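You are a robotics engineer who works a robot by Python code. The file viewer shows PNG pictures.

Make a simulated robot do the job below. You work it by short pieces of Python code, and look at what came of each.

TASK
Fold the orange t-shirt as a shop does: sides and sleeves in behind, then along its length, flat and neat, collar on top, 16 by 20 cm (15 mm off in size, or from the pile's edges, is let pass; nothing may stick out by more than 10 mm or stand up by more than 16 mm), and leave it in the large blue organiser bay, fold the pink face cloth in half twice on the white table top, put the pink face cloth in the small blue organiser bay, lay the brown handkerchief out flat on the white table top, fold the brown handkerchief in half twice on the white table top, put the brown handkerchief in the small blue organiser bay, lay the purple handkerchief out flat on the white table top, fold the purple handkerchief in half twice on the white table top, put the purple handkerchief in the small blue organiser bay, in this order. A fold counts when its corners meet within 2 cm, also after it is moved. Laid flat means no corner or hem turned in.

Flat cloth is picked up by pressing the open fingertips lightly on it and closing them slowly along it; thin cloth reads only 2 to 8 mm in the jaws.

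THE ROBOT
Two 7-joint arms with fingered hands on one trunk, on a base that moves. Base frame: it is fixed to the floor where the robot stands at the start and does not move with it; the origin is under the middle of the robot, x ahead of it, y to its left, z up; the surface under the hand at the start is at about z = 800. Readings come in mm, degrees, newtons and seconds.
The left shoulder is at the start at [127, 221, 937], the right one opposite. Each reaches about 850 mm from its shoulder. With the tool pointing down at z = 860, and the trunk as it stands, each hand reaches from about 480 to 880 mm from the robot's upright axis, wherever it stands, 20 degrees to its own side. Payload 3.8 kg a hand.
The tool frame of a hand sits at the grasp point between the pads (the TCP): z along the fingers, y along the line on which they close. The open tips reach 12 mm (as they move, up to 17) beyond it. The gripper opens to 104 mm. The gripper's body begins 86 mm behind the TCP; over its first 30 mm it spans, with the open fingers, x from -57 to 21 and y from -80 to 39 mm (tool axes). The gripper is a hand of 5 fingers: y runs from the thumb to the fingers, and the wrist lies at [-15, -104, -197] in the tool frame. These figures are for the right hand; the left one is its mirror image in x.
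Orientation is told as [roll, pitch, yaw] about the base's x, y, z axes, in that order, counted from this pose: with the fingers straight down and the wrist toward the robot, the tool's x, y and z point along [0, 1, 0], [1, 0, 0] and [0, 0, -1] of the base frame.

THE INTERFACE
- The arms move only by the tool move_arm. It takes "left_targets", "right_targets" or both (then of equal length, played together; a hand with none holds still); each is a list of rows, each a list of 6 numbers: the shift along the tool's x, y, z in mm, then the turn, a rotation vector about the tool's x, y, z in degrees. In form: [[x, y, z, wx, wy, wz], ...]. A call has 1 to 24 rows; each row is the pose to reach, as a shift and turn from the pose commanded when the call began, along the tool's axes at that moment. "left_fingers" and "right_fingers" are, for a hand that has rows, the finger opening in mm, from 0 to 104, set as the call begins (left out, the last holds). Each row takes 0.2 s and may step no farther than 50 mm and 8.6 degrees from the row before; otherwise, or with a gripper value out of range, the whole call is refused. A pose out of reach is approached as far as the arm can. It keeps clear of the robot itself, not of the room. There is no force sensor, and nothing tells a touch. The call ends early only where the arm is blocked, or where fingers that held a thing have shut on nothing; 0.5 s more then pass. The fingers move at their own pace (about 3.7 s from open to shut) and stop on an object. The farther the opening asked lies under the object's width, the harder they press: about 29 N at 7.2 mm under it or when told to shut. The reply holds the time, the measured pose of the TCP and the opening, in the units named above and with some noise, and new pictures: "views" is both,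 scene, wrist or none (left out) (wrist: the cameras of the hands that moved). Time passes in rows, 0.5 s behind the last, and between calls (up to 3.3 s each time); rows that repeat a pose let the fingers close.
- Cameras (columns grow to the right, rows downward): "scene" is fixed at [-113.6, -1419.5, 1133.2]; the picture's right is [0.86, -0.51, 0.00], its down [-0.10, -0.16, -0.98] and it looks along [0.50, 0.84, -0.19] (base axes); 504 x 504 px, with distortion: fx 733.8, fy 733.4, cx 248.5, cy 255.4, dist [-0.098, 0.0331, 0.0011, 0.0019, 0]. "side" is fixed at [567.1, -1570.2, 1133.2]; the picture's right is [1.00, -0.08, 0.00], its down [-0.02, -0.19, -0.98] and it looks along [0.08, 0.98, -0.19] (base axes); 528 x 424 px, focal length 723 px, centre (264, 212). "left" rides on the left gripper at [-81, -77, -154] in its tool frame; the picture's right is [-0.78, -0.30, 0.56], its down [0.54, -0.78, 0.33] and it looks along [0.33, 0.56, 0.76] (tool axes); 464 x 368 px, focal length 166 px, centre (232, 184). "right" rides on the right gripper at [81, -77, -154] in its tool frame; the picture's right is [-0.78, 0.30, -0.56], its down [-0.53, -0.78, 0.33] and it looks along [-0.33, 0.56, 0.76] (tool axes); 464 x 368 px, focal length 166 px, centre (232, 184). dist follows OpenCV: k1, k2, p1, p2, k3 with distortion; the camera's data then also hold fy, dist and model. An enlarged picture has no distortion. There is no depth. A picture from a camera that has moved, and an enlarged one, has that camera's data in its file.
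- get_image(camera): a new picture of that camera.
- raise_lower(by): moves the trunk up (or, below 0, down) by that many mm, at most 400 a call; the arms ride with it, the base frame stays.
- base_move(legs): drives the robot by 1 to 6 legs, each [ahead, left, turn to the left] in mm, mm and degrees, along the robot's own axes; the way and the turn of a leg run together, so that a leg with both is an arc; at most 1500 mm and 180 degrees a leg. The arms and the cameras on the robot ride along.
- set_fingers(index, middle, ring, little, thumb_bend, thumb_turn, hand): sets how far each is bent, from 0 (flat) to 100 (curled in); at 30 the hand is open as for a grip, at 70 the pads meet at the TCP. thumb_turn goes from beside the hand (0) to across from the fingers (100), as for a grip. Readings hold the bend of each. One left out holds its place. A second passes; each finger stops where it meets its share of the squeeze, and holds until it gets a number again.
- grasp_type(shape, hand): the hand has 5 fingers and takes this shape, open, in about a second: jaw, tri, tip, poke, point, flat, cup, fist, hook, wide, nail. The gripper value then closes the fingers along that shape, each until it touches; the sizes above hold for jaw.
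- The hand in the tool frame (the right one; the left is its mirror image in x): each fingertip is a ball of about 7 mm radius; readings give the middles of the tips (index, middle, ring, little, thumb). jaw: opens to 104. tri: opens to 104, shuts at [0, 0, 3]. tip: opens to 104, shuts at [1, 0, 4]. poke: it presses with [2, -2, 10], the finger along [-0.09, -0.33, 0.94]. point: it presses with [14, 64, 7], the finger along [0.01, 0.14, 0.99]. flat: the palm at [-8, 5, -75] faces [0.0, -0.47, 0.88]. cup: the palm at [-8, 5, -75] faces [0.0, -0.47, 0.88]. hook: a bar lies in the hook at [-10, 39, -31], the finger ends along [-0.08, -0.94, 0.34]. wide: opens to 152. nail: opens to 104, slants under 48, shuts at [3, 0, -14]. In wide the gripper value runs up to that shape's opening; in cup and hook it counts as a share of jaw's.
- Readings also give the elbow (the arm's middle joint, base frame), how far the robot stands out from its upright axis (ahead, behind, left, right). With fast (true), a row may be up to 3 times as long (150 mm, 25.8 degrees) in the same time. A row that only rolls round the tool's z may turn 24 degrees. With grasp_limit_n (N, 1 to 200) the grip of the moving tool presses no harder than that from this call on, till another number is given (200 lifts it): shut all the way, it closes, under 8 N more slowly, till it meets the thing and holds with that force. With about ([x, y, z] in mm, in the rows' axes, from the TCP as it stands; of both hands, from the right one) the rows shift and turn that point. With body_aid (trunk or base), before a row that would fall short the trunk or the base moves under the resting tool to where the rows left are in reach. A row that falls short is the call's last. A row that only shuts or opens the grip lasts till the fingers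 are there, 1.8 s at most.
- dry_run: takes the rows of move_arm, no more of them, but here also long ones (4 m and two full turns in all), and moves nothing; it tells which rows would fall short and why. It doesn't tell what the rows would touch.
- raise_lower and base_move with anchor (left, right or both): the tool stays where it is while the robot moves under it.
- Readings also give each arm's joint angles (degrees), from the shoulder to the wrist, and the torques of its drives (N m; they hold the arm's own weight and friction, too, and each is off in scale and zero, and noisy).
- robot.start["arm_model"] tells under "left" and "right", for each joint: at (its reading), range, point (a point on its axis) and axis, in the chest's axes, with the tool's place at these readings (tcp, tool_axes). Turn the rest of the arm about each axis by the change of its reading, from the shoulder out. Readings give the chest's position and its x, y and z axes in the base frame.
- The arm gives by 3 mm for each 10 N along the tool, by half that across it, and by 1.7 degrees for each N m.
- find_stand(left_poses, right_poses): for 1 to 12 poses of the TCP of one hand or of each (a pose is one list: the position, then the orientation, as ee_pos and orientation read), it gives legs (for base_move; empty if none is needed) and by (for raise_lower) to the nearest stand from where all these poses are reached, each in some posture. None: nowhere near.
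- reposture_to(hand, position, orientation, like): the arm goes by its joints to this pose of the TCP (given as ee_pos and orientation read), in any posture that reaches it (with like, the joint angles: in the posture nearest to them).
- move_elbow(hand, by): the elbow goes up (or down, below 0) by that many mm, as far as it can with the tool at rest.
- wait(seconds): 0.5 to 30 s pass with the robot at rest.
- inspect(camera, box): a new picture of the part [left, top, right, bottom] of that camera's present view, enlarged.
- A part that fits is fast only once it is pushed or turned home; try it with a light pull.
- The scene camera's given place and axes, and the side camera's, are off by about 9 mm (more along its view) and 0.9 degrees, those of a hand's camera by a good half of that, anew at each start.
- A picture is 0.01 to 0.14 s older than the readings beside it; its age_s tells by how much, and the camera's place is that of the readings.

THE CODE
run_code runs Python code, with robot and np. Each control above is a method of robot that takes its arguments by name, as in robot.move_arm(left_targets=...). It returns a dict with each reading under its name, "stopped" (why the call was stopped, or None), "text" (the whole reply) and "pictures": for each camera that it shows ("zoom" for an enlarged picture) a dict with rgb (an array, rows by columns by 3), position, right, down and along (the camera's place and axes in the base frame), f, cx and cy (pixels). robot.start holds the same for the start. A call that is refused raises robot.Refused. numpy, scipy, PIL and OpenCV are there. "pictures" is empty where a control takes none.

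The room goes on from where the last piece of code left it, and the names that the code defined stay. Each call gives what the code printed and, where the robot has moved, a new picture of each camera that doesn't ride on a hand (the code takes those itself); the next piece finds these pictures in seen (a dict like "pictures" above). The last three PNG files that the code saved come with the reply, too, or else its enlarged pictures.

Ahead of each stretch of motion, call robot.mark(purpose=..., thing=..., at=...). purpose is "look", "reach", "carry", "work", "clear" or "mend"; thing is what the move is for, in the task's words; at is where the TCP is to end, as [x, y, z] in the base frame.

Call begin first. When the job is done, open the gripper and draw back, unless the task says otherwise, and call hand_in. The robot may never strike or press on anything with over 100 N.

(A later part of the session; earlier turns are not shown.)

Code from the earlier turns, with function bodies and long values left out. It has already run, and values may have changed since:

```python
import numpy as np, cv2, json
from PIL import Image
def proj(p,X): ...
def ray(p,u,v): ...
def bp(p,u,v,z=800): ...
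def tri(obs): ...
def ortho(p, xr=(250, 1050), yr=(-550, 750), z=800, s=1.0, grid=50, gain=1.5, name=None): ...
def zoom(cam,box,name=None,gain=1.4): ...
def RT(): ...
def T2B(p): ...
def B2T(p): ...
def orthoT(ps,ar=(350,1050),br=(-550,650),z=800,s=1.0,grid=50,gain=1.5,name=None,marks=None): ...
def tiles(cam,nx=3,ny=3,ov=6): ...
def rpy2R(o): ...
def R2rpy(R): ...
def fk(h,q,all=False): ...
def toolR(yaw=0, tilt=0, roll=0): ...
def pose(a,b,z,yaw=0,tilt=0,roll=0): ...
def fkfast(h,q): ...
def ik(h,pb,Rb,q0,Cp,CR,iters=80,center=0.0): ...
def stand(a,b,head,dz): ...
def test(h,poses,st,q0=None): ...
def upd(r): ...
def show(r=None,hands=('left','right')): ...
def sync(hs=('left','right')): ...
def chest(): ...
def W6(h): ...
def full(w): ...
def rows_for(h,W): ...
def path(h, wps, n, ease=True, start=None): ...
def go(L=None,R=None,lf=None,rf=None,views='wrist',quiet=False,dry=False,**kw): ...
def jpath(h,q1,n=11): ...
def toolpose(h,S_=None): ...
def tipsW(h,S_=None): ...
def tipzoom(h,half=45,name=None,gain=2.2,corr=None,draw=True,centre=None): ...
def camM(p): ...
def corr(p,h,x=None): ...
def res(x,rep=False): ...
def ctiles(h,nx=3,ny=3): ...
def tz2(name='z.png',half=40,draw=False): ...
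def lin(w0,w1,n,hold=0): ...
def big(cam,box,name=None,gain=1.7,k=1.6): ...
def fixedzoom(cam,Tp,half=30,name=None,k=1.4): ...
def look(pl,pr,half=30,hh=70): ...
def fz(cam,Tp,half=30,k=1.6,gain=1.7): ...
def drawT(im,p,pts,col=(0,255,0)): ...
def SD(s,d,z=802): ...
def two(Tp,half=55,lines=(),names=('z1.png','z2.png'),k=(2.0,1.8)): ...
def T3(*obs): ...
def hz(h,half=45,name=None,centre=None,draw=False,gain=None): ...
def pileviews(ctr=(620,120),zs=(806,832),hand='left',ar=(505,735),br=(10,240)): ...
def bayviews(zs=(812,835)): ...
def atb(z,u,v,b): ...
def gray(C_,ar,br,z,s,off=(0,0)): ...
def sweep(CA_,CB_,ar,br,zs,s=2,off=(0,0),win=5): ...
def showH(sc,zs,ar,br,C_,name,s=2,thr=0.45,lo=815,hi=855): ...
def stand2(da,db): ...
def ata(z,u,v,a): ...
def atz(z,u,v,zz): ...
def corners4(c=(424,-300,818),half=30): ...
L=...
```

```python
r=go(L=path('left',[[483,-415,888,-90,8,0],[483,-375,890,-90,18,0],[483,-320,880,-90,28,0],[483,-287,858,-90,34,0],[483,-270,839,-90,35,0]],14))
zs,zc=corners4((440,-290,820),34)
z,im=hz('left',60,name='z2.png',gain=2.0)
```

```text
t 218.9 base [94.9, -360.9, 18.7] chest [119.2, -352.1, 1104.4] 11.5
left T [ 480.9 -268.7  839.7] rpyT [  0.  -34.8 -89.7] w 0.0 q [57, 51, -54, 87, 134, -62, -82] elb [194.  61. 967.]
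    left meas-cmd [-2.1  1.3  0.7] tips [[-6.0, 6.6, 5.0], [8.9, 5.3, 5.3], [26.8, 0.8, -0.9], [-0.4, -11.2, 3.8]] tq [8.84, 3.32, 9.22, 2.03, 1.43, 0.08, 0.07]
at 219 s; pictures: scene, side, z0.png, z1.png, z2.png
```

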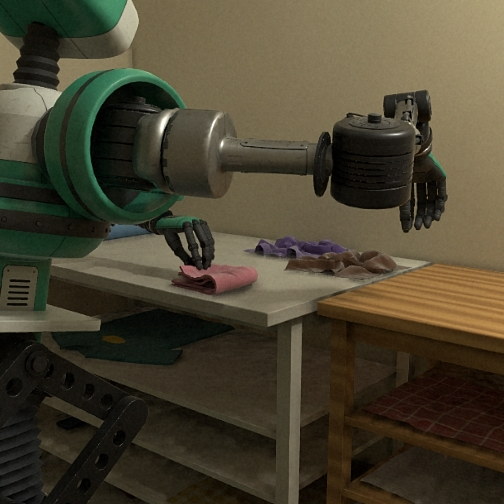

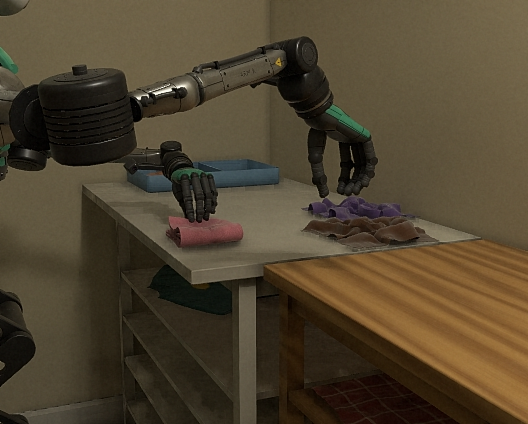

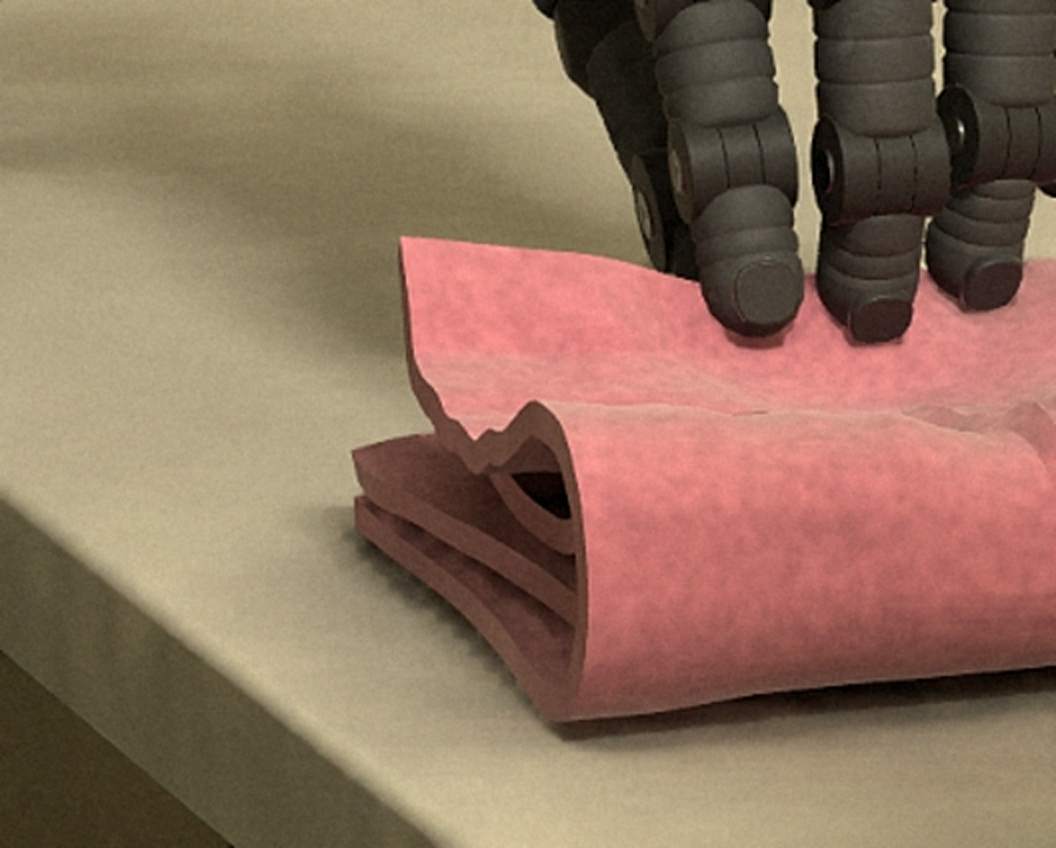

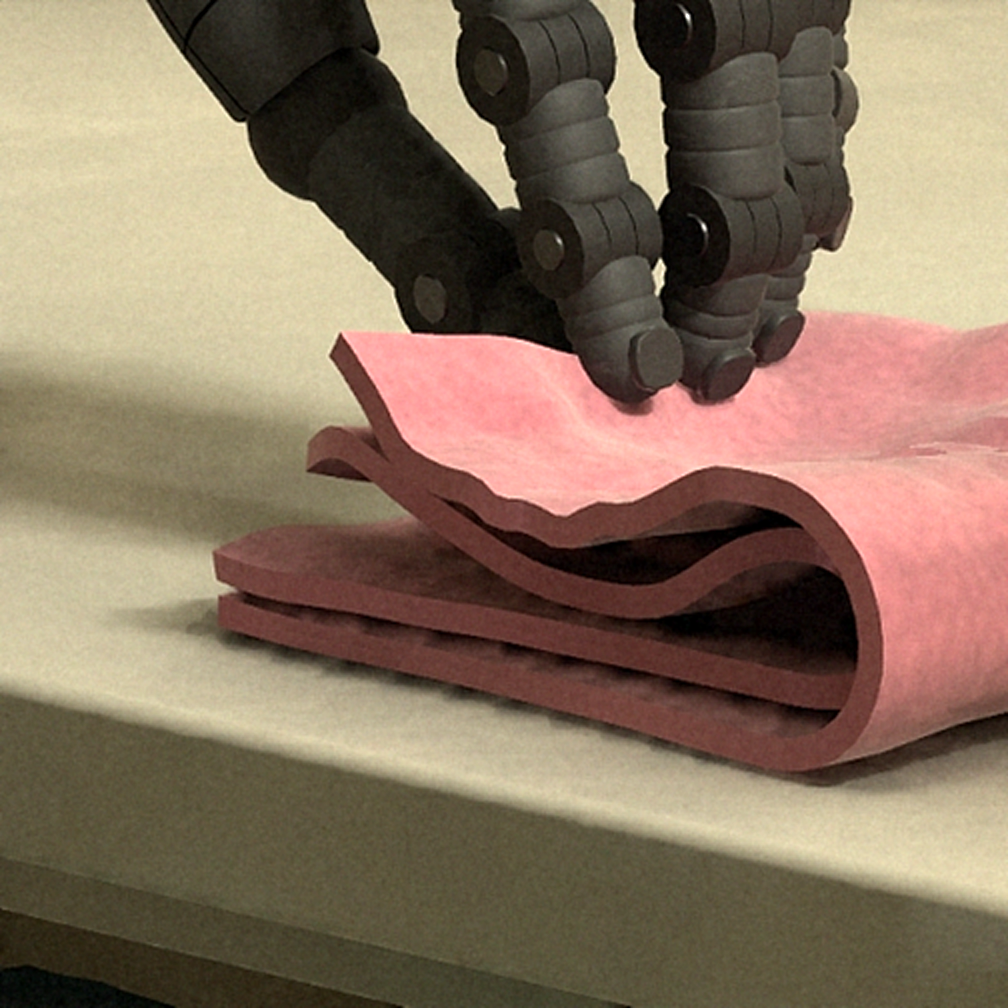

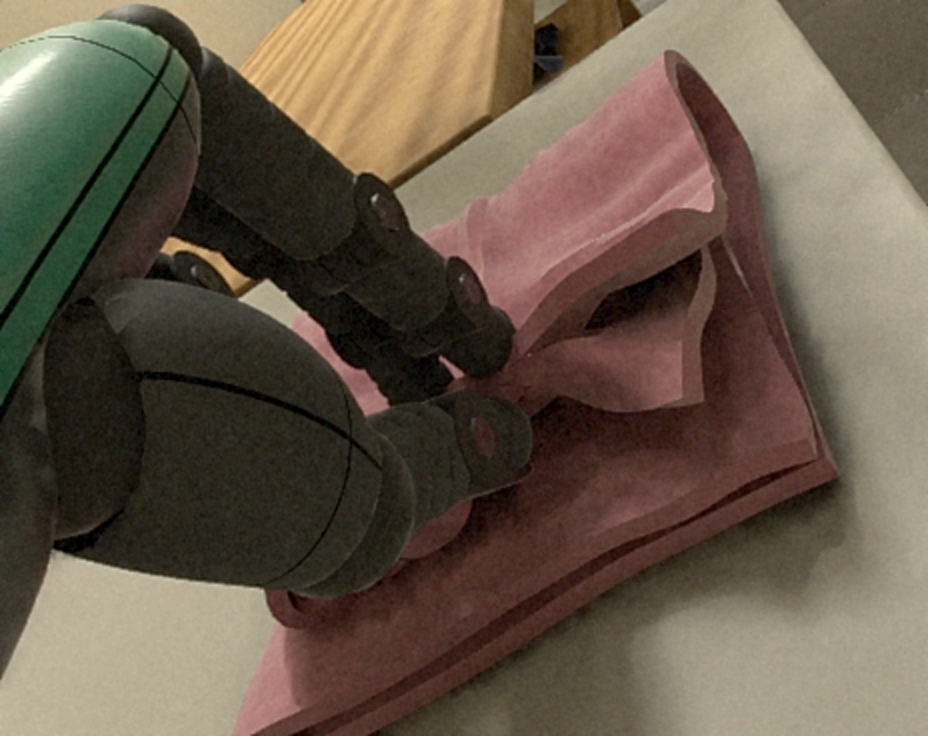

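```python
c1=T3((zs,355,512),(zc,219,613)); c2=T3((zs,354,462),(zc,216,567)); c4=T3((zs,400,242),(zc,338,343)); m4=T3((zs,478,455),(zc,563,532))
def prof(pts,As):
    P=np.array([ata(zc,u,v,a) for (u,v),a in zip(pts,np.linspace(As[0],As[1],len(pts)))]); d=np.linalg.norm(np.diff(P,axis=0),axis=1).sum()
    print(np.round(P,0).tolist(),'len',round(d,1),'end b if flat',round(P[0,1]+d,1))
prof([(563,532),(500,512),(420,468),(385,435),(338,343)],(m4[0],c4[0]))
prof([(640,602),(560,590),(490,550),(420,500),(370,462),(330,443),(310,455)],(427,440))
CL3=ctiles('left'); print(B2T(CL3[0]['position']))
ims=[orthoT(CL3,ar=(410,545),br=(-330,-220),s=5,z=z,grid=10,gain=2.0) for z in (810,830,842)]
Image.fromarray(np.hstack(ims)).save('z2.png')
```

```text
[ 427.5 -246.5  801.2] [array([-0.5, -1.3]), array([0.9, 0.9])]
[ 427.8 -245.7  807.7] [array([-0.5,  0.2]), array([ 0.8, -0.6])]
[ 428.  -270.   842.3] [array([-0.5,  0.5]), array([ 0.8, -0.9])]
[ 424.4 -316.   823.3] [array([-0.4, -1.7]), array([0.9, 1.2])]
[[424.0, -316.0, 824.0], [425.0, -303.0, 824.0], [426.0, -287.0, 828.0], [427.0, -280.0, 831.0], [428.0, -270.0, 842.0]] len 52.3 end b if flat -263.7
[[427.0, -328.0, 815.0], [429.0, -311.0, 814.0], [431.0, -295.0, 817.0], [433.0, -280.0, 821.0], [436.0, -268.0, 824.0], [438.0, -258.0, 825.0], [440.0, -252.0, 822.0]] len 79.0 end b if flat -248.6
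[ 400.10203892 -119.4651778   923.93965871]
at 219 s; pictures: z2.png
```

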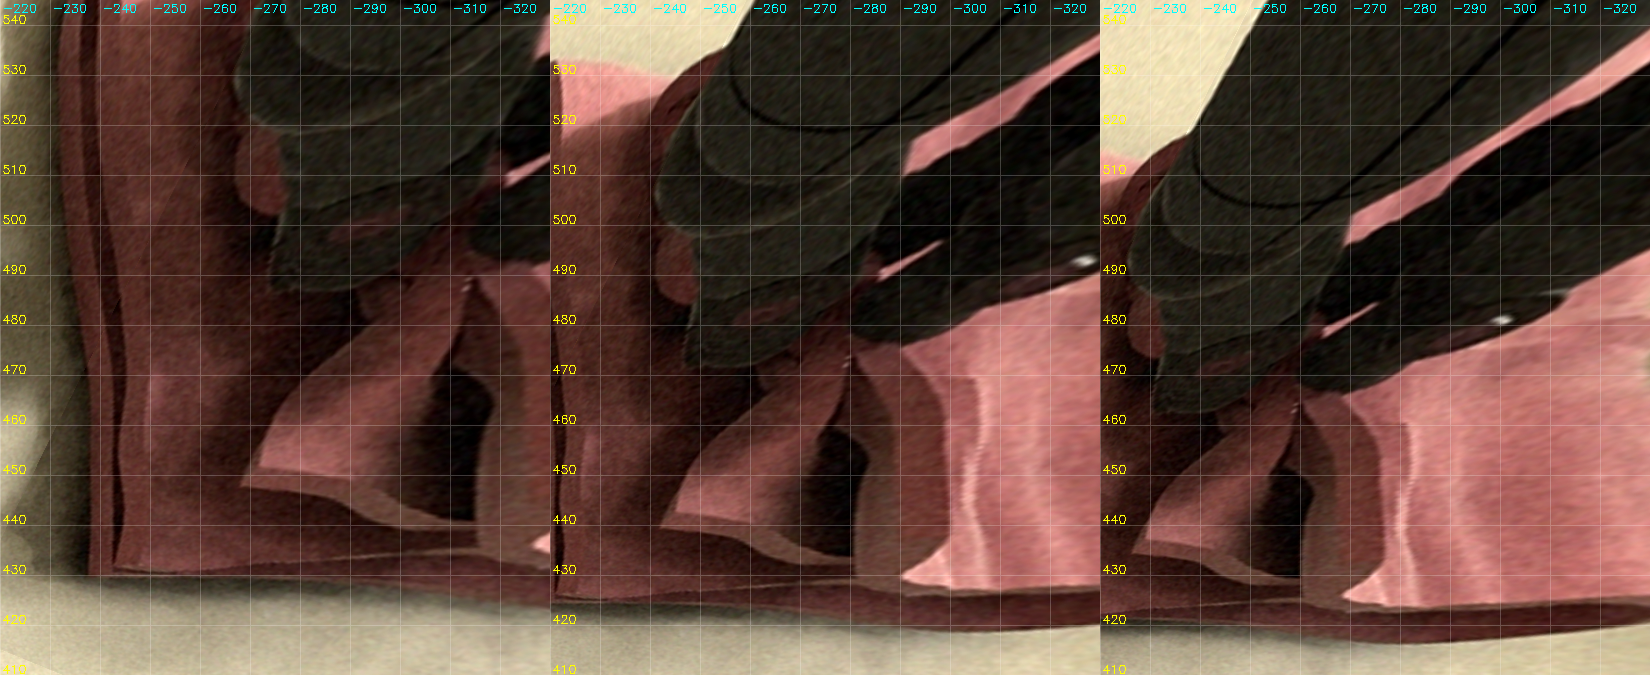

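```python
r=go(L=lin([483,-270,839,-90,35,0],[482,-261,838,-90,35,0],3))
robot.mark(purpose="clear",thing="pink face cloth",at=T2B([484,-250,880]).tolist())
L=lin([482,-261,838,-90,35,0],[482,-260,841,-90,33,0],3)+list(path('left',[[482,-246,849,-90,27,0],[484,-250,882,-90,15,0]],6,start=[482,-260,841,-90,33,0]))
r=go(L,lf=26)
zs,zc=corners4((440,-290,820),34)
CL=ctiles('left'); print(B2T(CL[0]['position']))
ims=[orthoT(CL,ar=(410,570),br=(-390,-210),s=4,z=z,grid=10,gain=1.8) for z in (810,828)]
Image.fromarray(np.hstack(ims)).save('z2.png')
```

```text
t 220.2 base [94.9, -360.9, 18.7] chest [119.2, -352.1, 1104.4] 11.5
left T [ 480.1 -260.8  838.8] rpyT [  0.  -34.7 -89.7] w 0.0 q [56, 52, -53, 87, 135, -63, -83] elb [191.  63. 968.]
    left meas-cmd [-1.9  0.2  0.8] tips [[-6.0, 6.6, 5.0], [8.9, 5.3, 5.3], [26.8, 0.8, -0.9], [-0.4, -11.2, 3.8]] tq [8.57, 3.68, 9.46, 2.01, 1.61, 0.07, 0.03]
t 222.5 base [94.9, -360.9, 18.7] chest [119.3, -352.4, 1105.1] 11.4
left T [ 482.3 -249.   883.5] rpyT [  0.1 -14.9 -89.9] w 27.8 q [73, 54, -61, 94, 118, -67, -61] elb [ 214.   69. 1017.]
    left meas-cmd [-1.7  1.   1.5] tips [[-5.9, 20.1, 3.7], [10.8, 20.3, 4.5], [27.8, 21.0, -0.9], [-0.1, -20.5, 2.9]] tq [8.48, 2.57, 10.09, 1.19, 1.31, 0.35, -0.02]
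[ 401.44464696 -137.1620264  1013.15170112]
at 222 s; pictures: scene, side, z0.png, z1.png, z2.png
```

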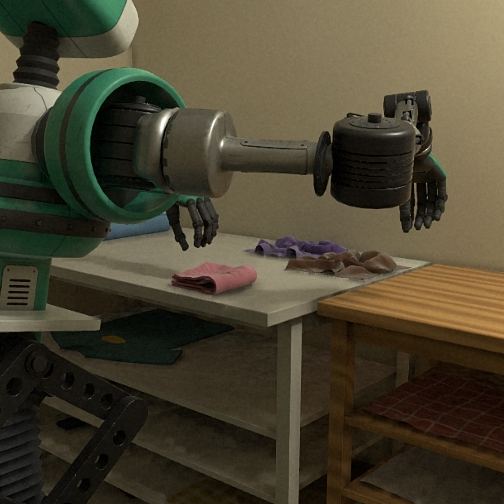

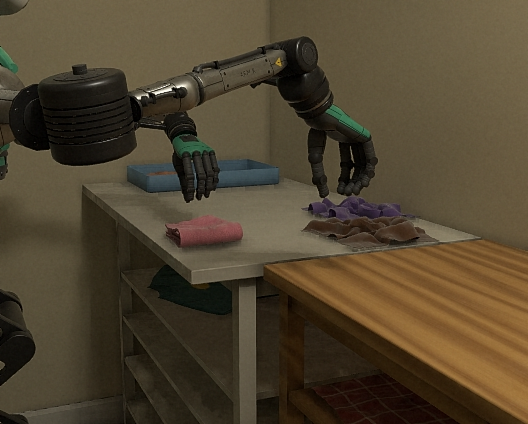

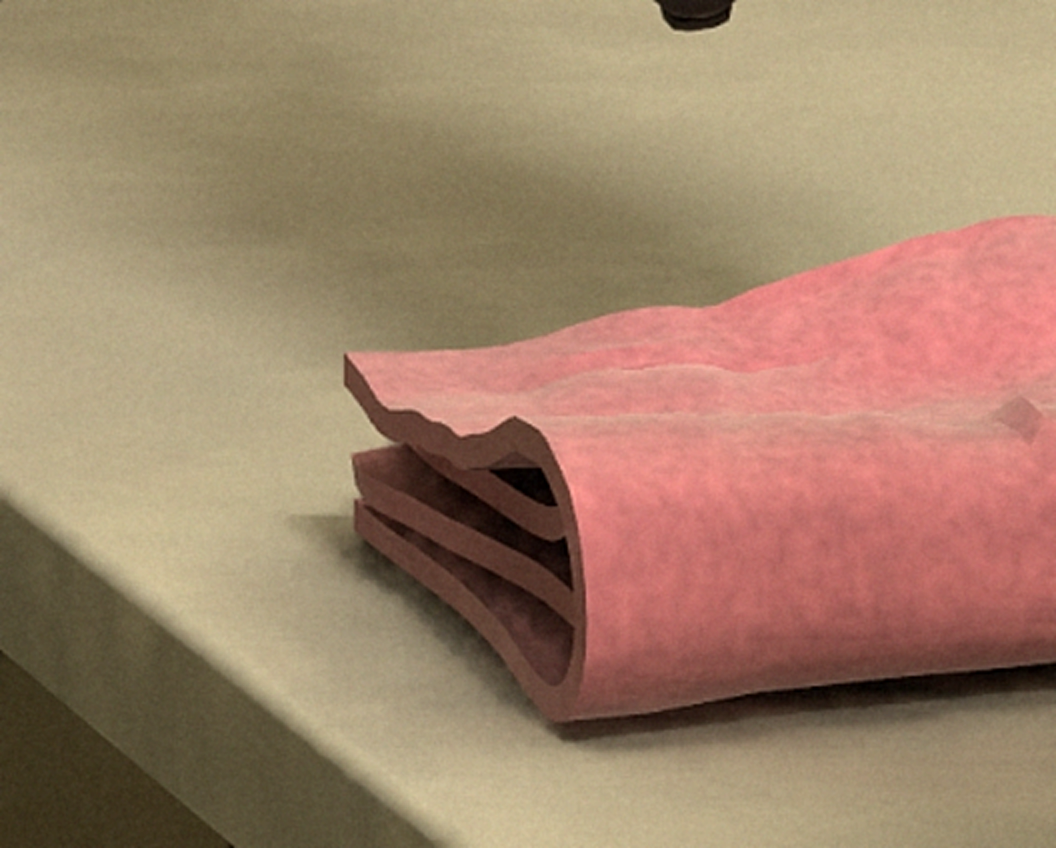

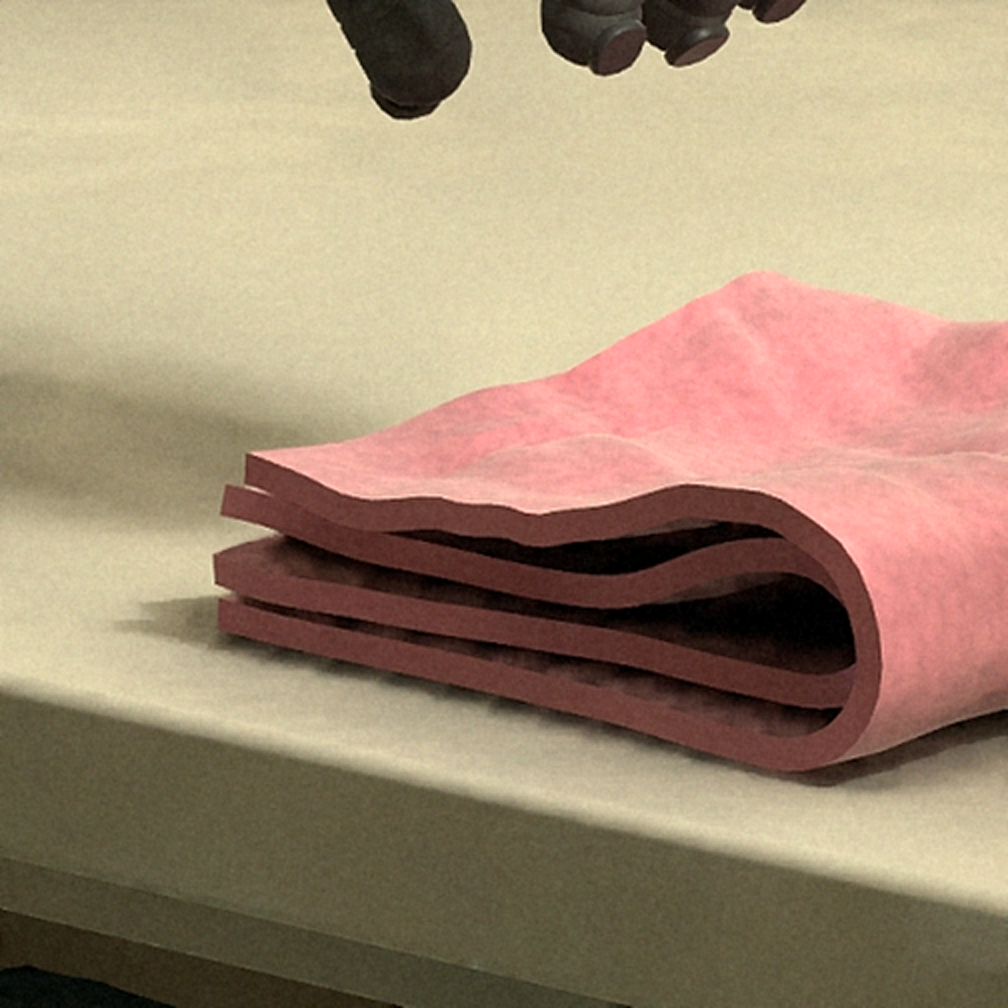

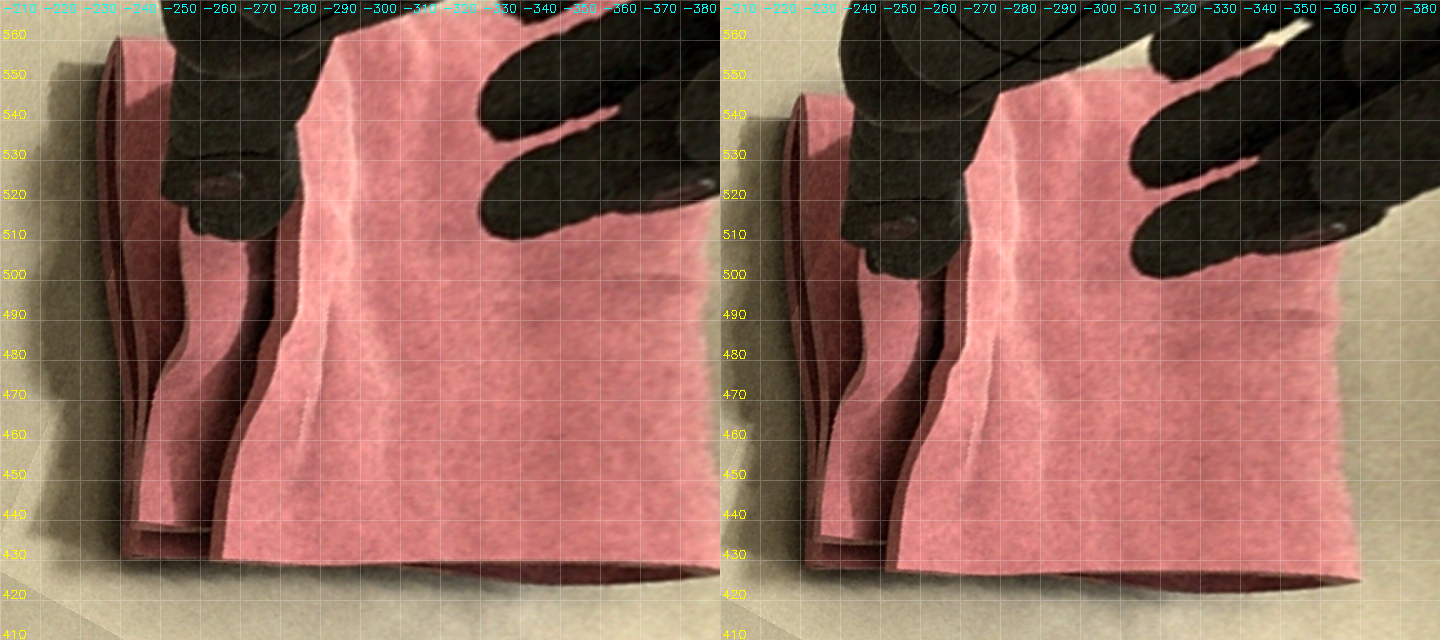

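```python
T3((zs,346,368),(zc,247,470)); T3((zs,355,512),(zc,219,617)); T3((zs,582,610),(zc,876,640))
robot.mark(purpose="reach",thing="pink face cloth",at=T2B([490,-367,820]).tolist())
r=go(L=path('left',[[488,-320,885,-90,6,0],[490,-364,868,-90,-2,0]],7),lf=32)
CL2=ctiles('left'); print(B2T(CL2[0]['position']))
ims=[orthoT(CL2,ar=(410,570),br=(-390,-210),s=4,z=z,grid=10,gain=1.8) for z in (812,830)]
Image.fromarray(np.hstack(ims)).save('z2.png')
zz=two((490,-310,825),half=40,names=('z0.png','z1.png'))
```

```text
[ 424.2 -256.   823.1] [array([-0.5, -1.2]), array([0.9, 0.8])]
[ 427.5 -246.5  800.9] [array([-0.5,  0.7]), array([ 0.7, -1.1])]
[ 419.  -377.8  817.9] [array([ -0.1, -11.9]), array([ 1.5, 11. ])]
t 224.3 base [94.9, -360.9, 18.7] chest [119.2, -352.6, 1105.8] 11.4
left T [ 488.3 -363.6  868.8] rpyT [ -0.2   2.1 -89.8] w 32.8 q [85, 33, -74, 90, 97, -69, -38] elb [ 290.  -18. 1034.]
    left meas-cmd [-1.7  0.4  0.8] tips [[-5.7, 22.6, 3.8], [10.6, 23.3, 4.4], [28.3, 23.5, -0.4], [0.5, -24.2, 3.6]] tq [10.29, 0.51, 10.06, 1.19, 0.63, 0.47, 0.02]
[ 408.11536632 -295.18682167 1026.17412561]
at 224 s; pictures: scene, side, z2.png, z0.png, z1.png
```

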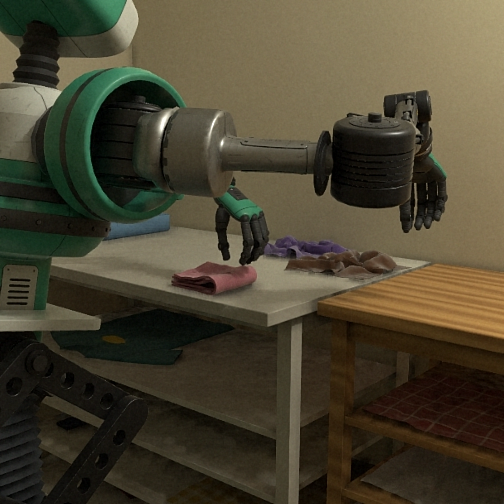

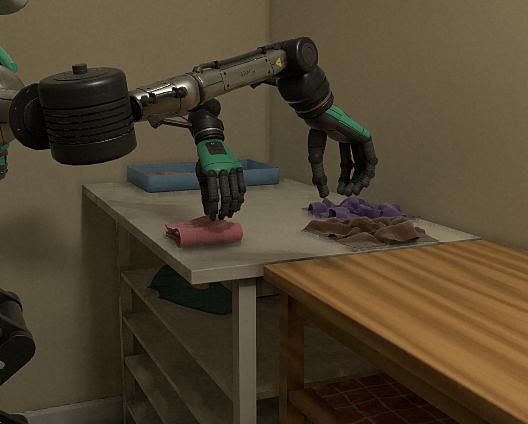

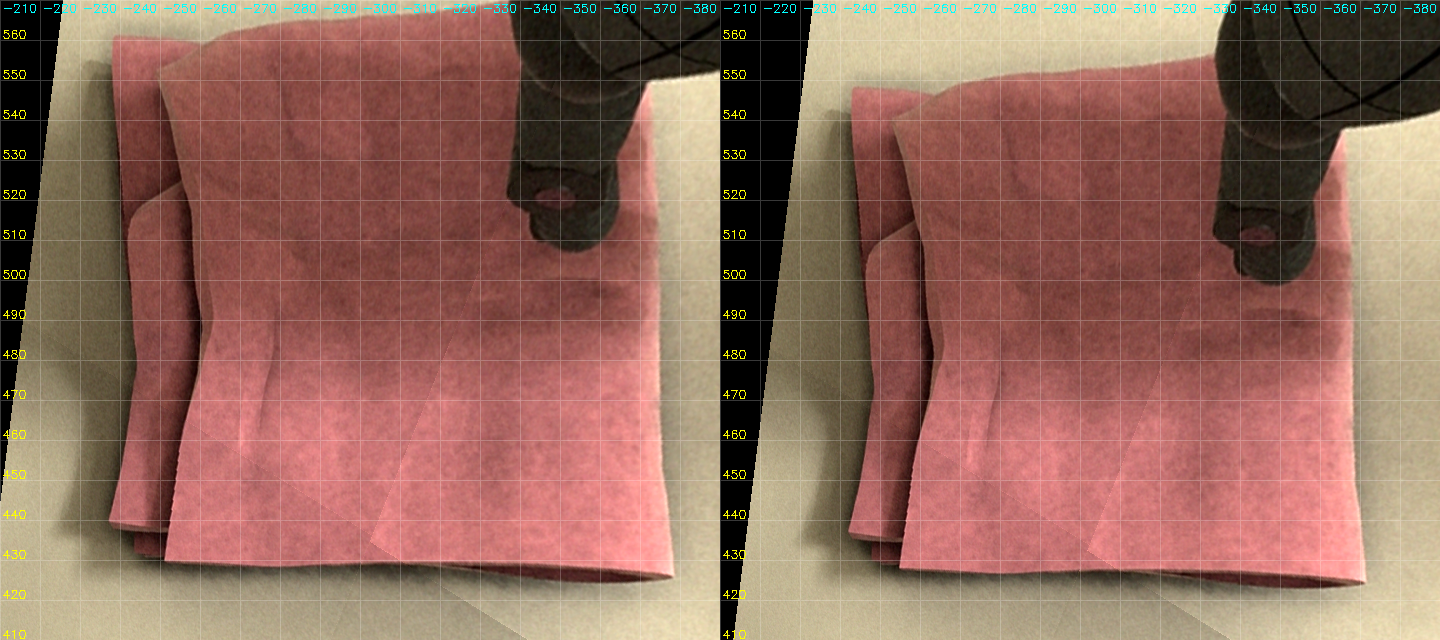

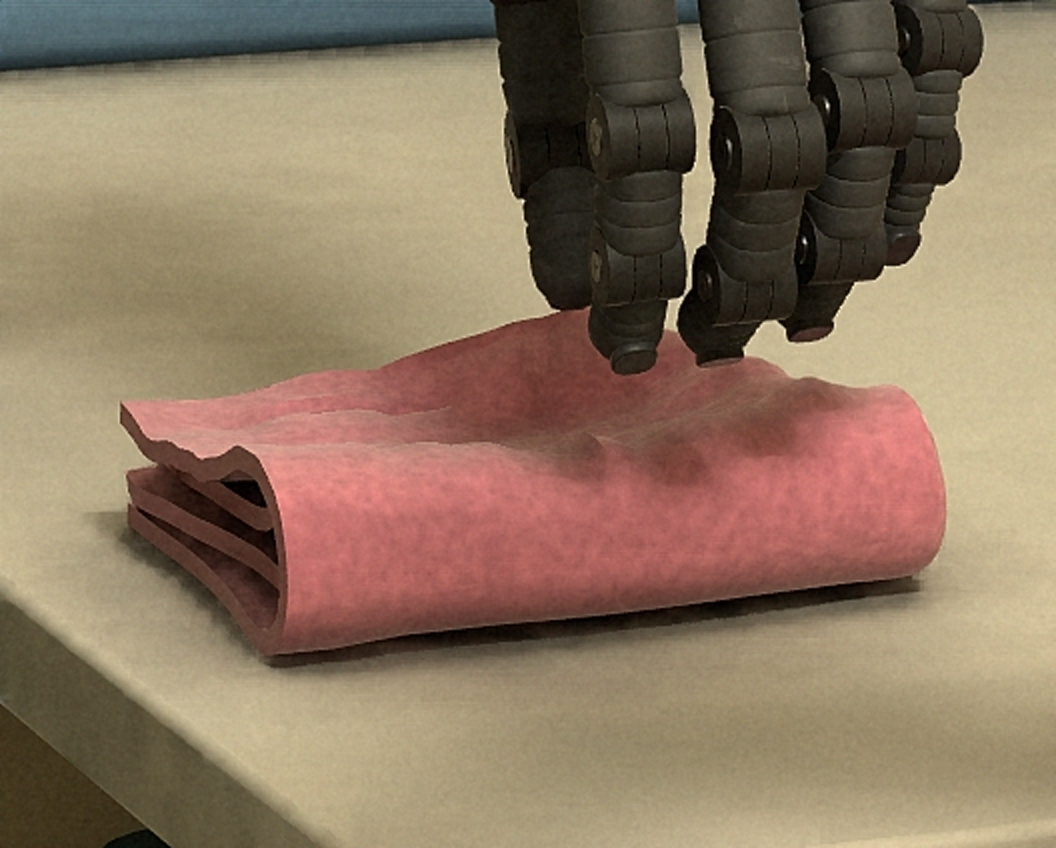

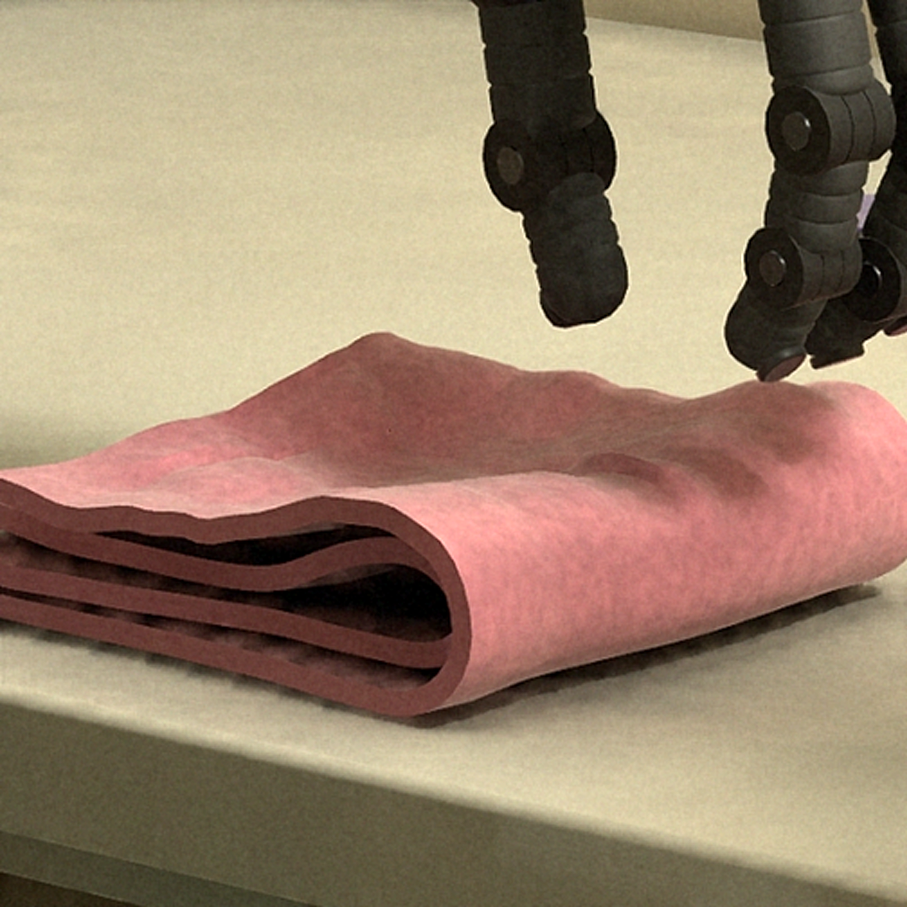

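```python
r=go(L=path('left',[[490,-369,845,-90,-2,0],[490,-369,816.5,-90,-2,0]],7))
z,im=hz('left',50,name='z2.png',gain=2.2)
zs,zc=corners4((450,-330,820),42)
```

```text
t 226.2 base [94.9, -360.9, 18.7] chest [118.1, -352.7, 1106.0] 11.3
left T [ 488.2 -368.4  821.6] rpyT [  0.1   2.2 -89.8] w 33.4 q [81, 31, -75, 88, 94, -65, -40] elb [ 287.  -23. 1013.]
    left meas-cmd [-1.8  0.6  5.1] tips [[-5.7, 22.6, 3.8], [10.6, 23.3, 4.4], [28.3, 23.5, -0.4], [0.9, -24.2, 3.3]] tq [7.31, 0.65, 4.66, 0.8, -0.28, 0.07, -0.02]
at 226 s; pictures: scene, side, z2.png, z0.png, z1.png
```

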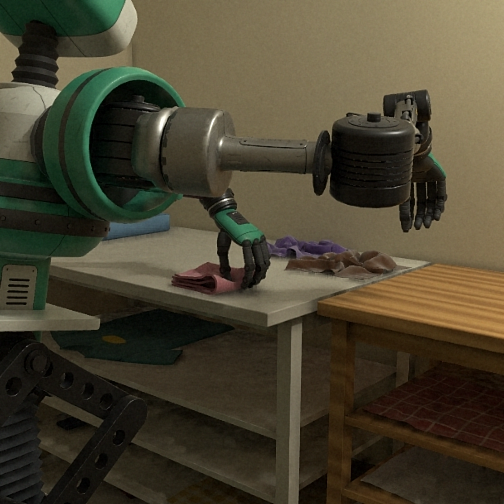

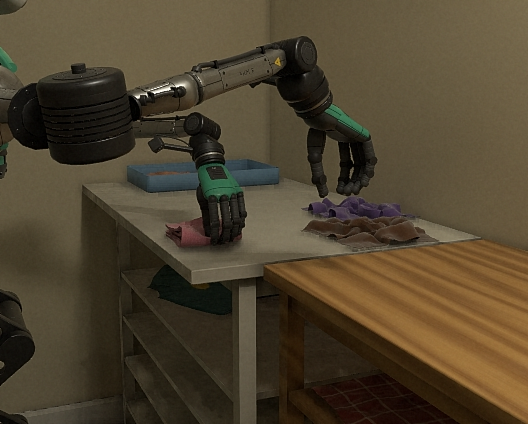

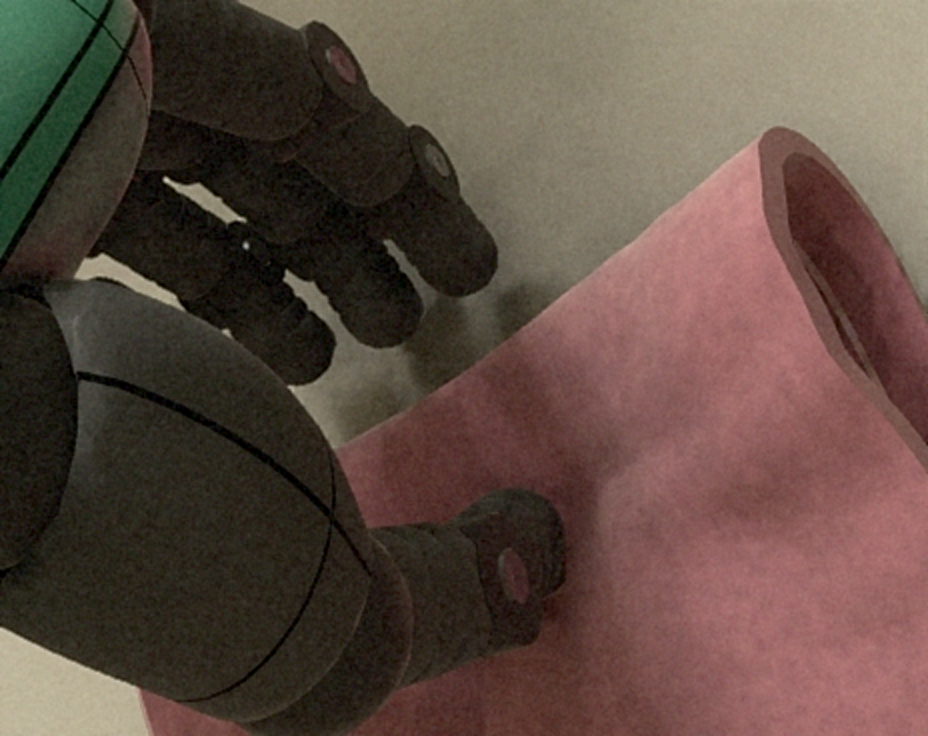

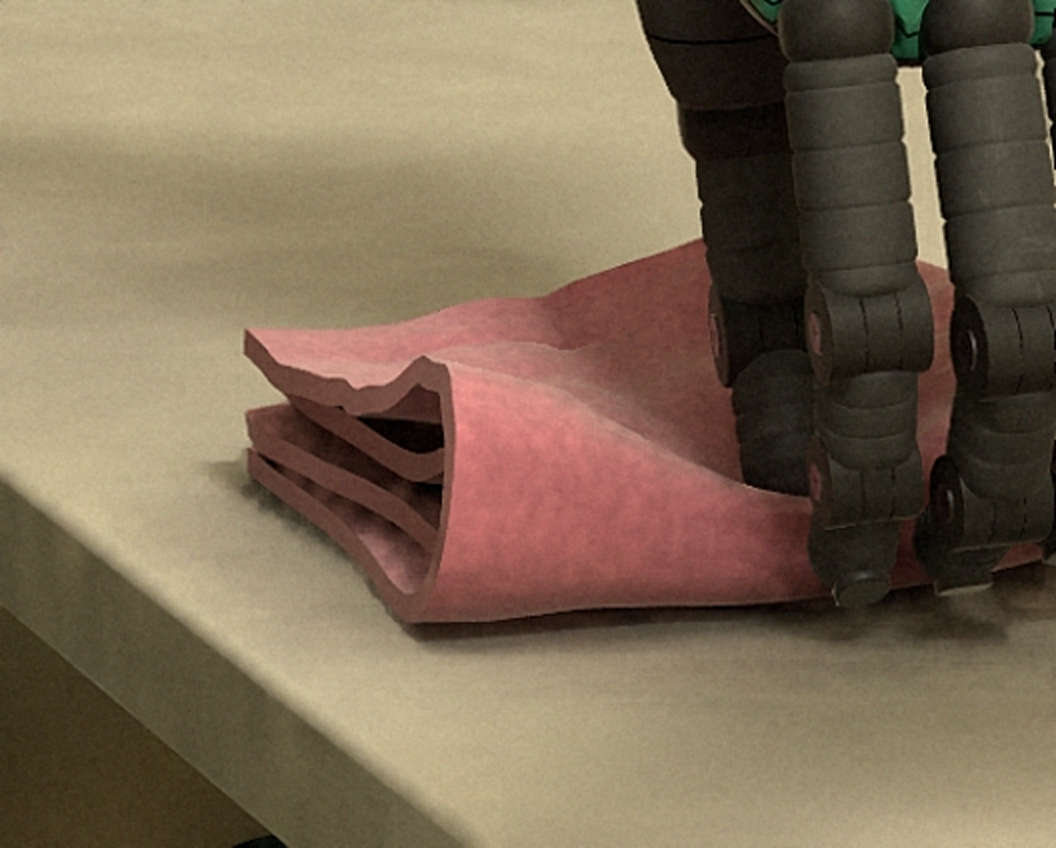

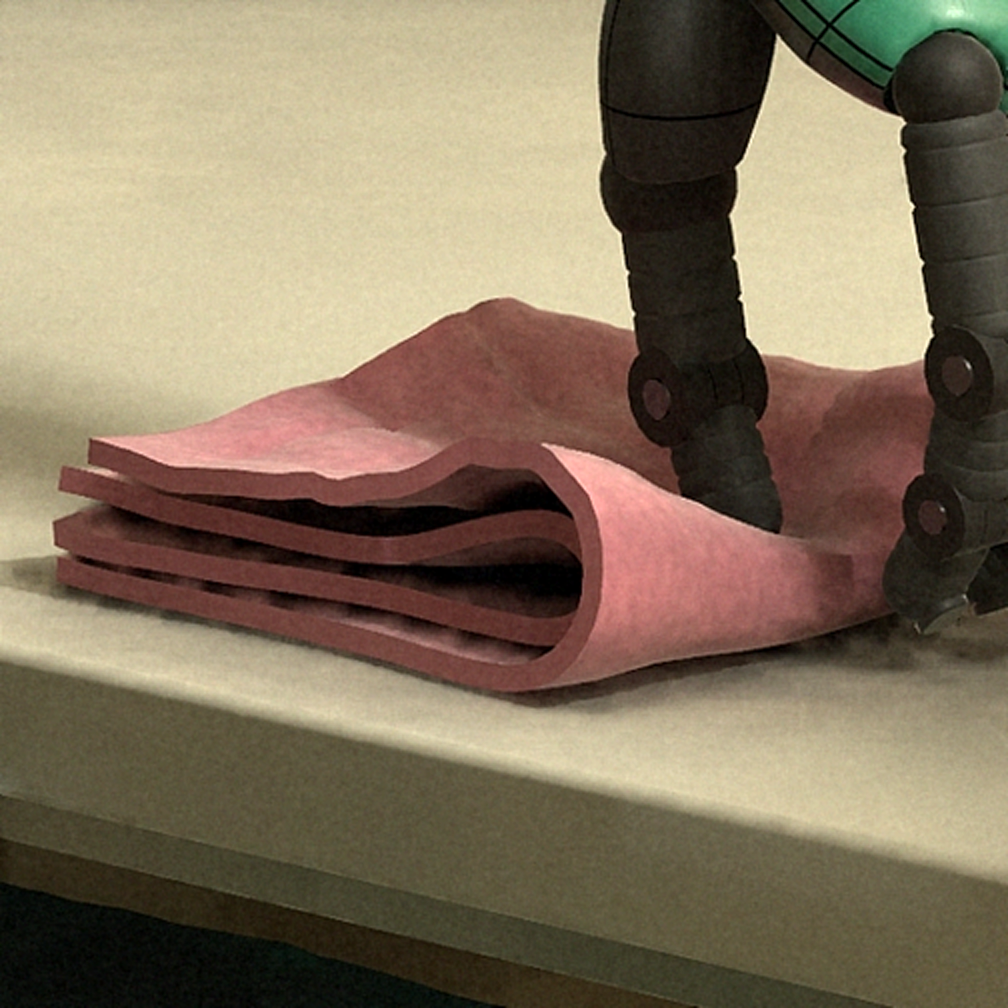

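```python
r=go(L=[[490,-369,818,-90,-4,0]]+lin([490,-369,818,-90,-4,0],[490,-356,818.5,-90,-5,0],6,hold=2),lf=0)
robot.mark(purpose="carry",thing="pink face cloth",at=T2B([885,377,832]).tolist())
r=go(L=path('left',[[490,-354,835,-90,-5,0],[490,-345,865,-90,-5,0]],4,ease=False))
z,im=hz('left',60,name='z2.png',gain=2.2)
zs,zc=corners4((460,-320,835),42)
```

```text
t 228.9 base [94.9, -360.9, 18.7] chest [118.4, -352.2, 1105.4] 11.4
left T [ 489.3 -355.5  823.1] rpyT [  0.    5.2 -90.2] w 0.0 q [83, 32, -77, 88, 94, -67, -40] elb [ 289.  -21. 1022.]
    left meas-cmd [-0.7  0.5  4.6] tips [[-6.2, 5.7, 3.8], [7.5, 3.3, 3.5], [27.9, 0.7, 1.2], [-1.4, -12.0, 2.8]] tq [7.56, 0.66, 5.3, 1.11, 0.27, -0.11, 0.04]
t 230.0 base [94.9, -360.9, 18.7] chest [118.8, -352.3, 1105.5] 11.4
left T [ 488.4 -344.4  865.8] rpyT [ -0.2   5.1 -90.2] w 0.0 q [86, 34, -74, 90, 97, -72, -38] elb [ 289.  -12. 1037.]
    left meas-cmd [-1.6  0.6  0.8] tips [[-6.2, 5.7, 3.8], [7.5, 3.3, 3.5], [27.9, 0.7, 1.2], [-1.4, -12.0, 2.8]] tq [10.72, -0.35, 10.22, 0.96, 0.68, 0.32, 0.08]
at 230 s; pictures: scene, side, z2.png, z0.png, z1.png
```

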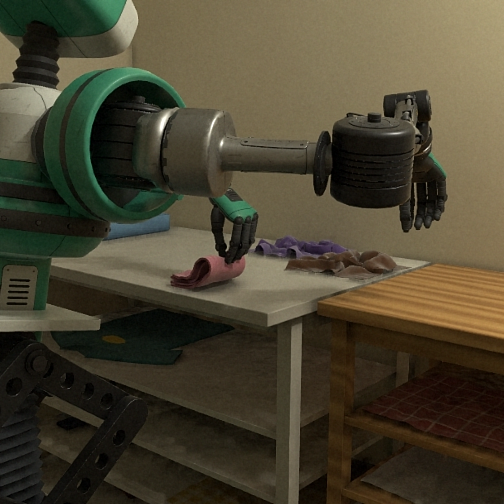

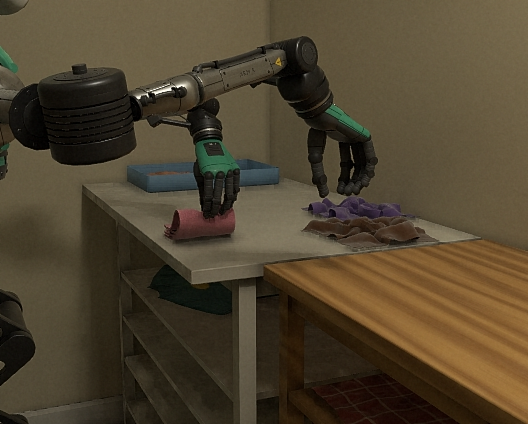

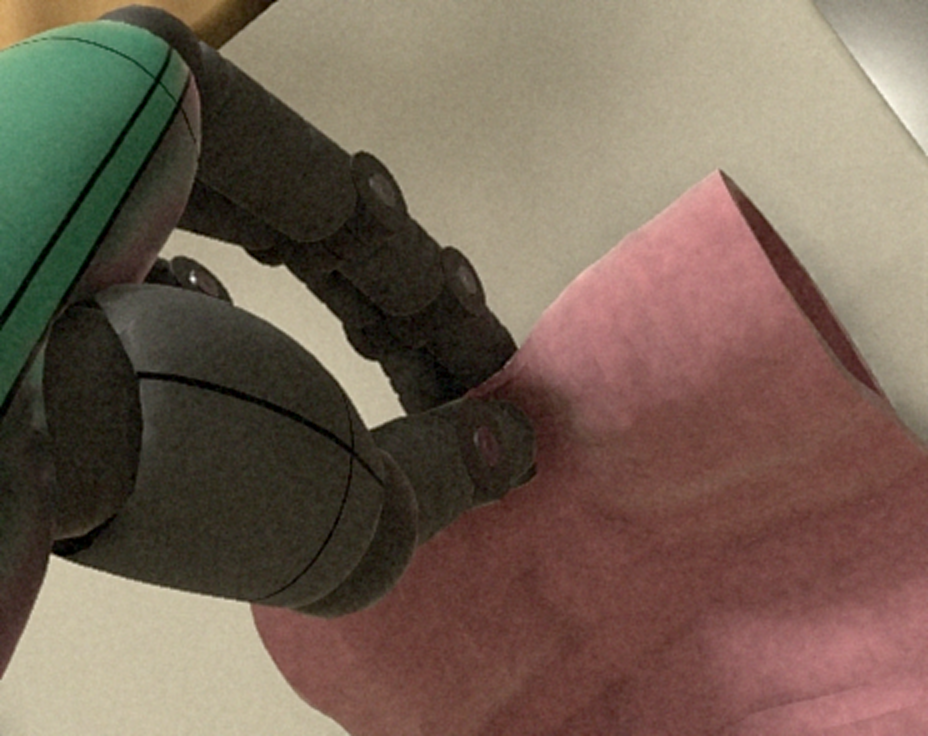

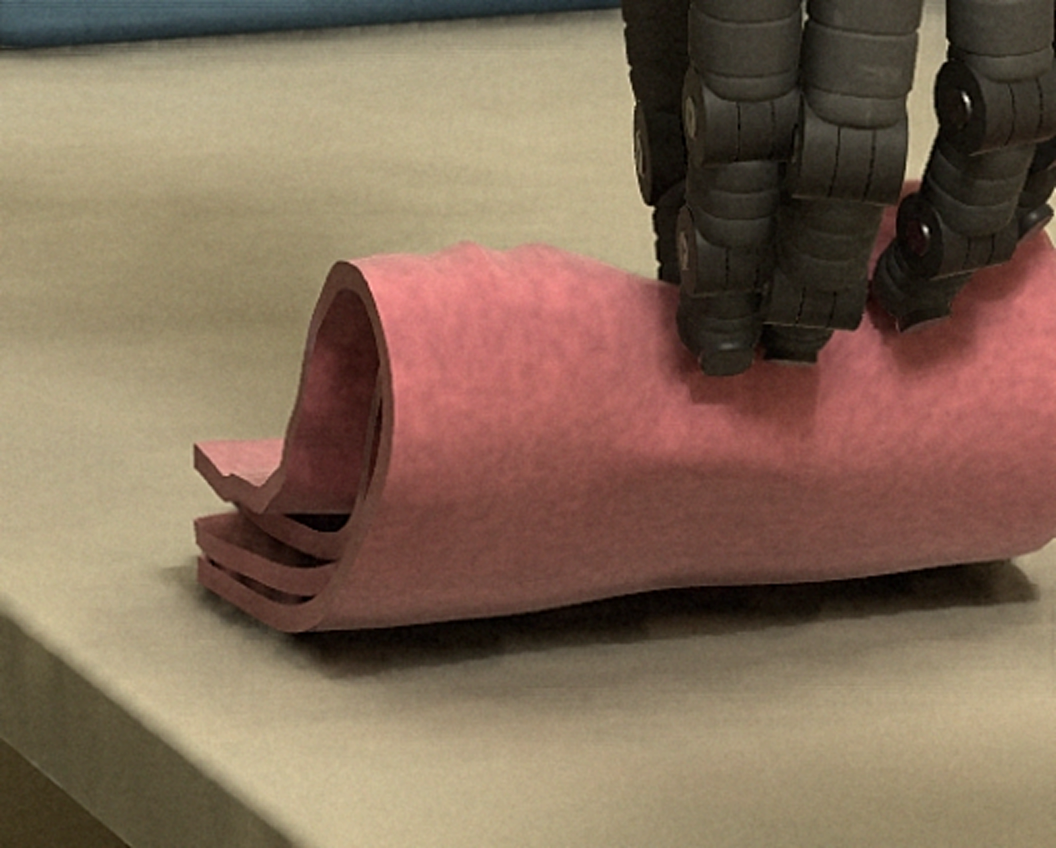

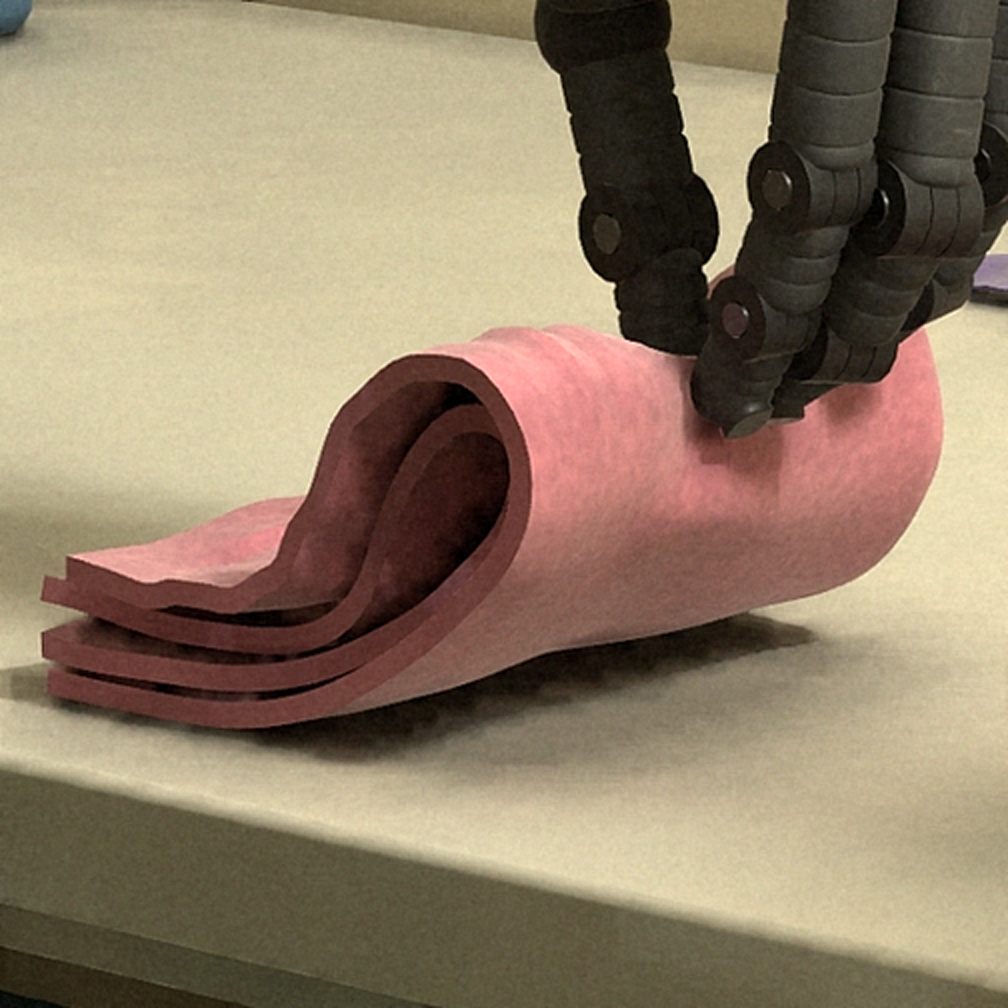

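```python
r=go(L=path('left',[[490,-320,905,-90,-5,0],[495,-280,960,-85,-3,0]],7))
zs,zc=corners4((470,-280,885),55)
```

```text
t 231.9 base [94.9, -360.9, 18.7] chest [118.7, -352.3, 1105.9] 11.4
left T [ 493.4 -279.6  961.1] rpyT [  0.    3.  -84.8] w 0.0 q [92, 43, -67, 94, 104, -79, -36] elb [ 267.   29. 1072.]
    left meas-cmd [-1.6  0.4  1.1] tips [[-6.2, 5.7, 3.8], [7.5, 3.3, 3.5], [27.9, 0.7, 1.2], [-1.4, -12.0, 2.8]] tq [10.6, 0.65, 10.08, 0.56, 0.76, 0.4, -0.02]
at 232 s; pictures: scene, side, z0.png, z1.png
```

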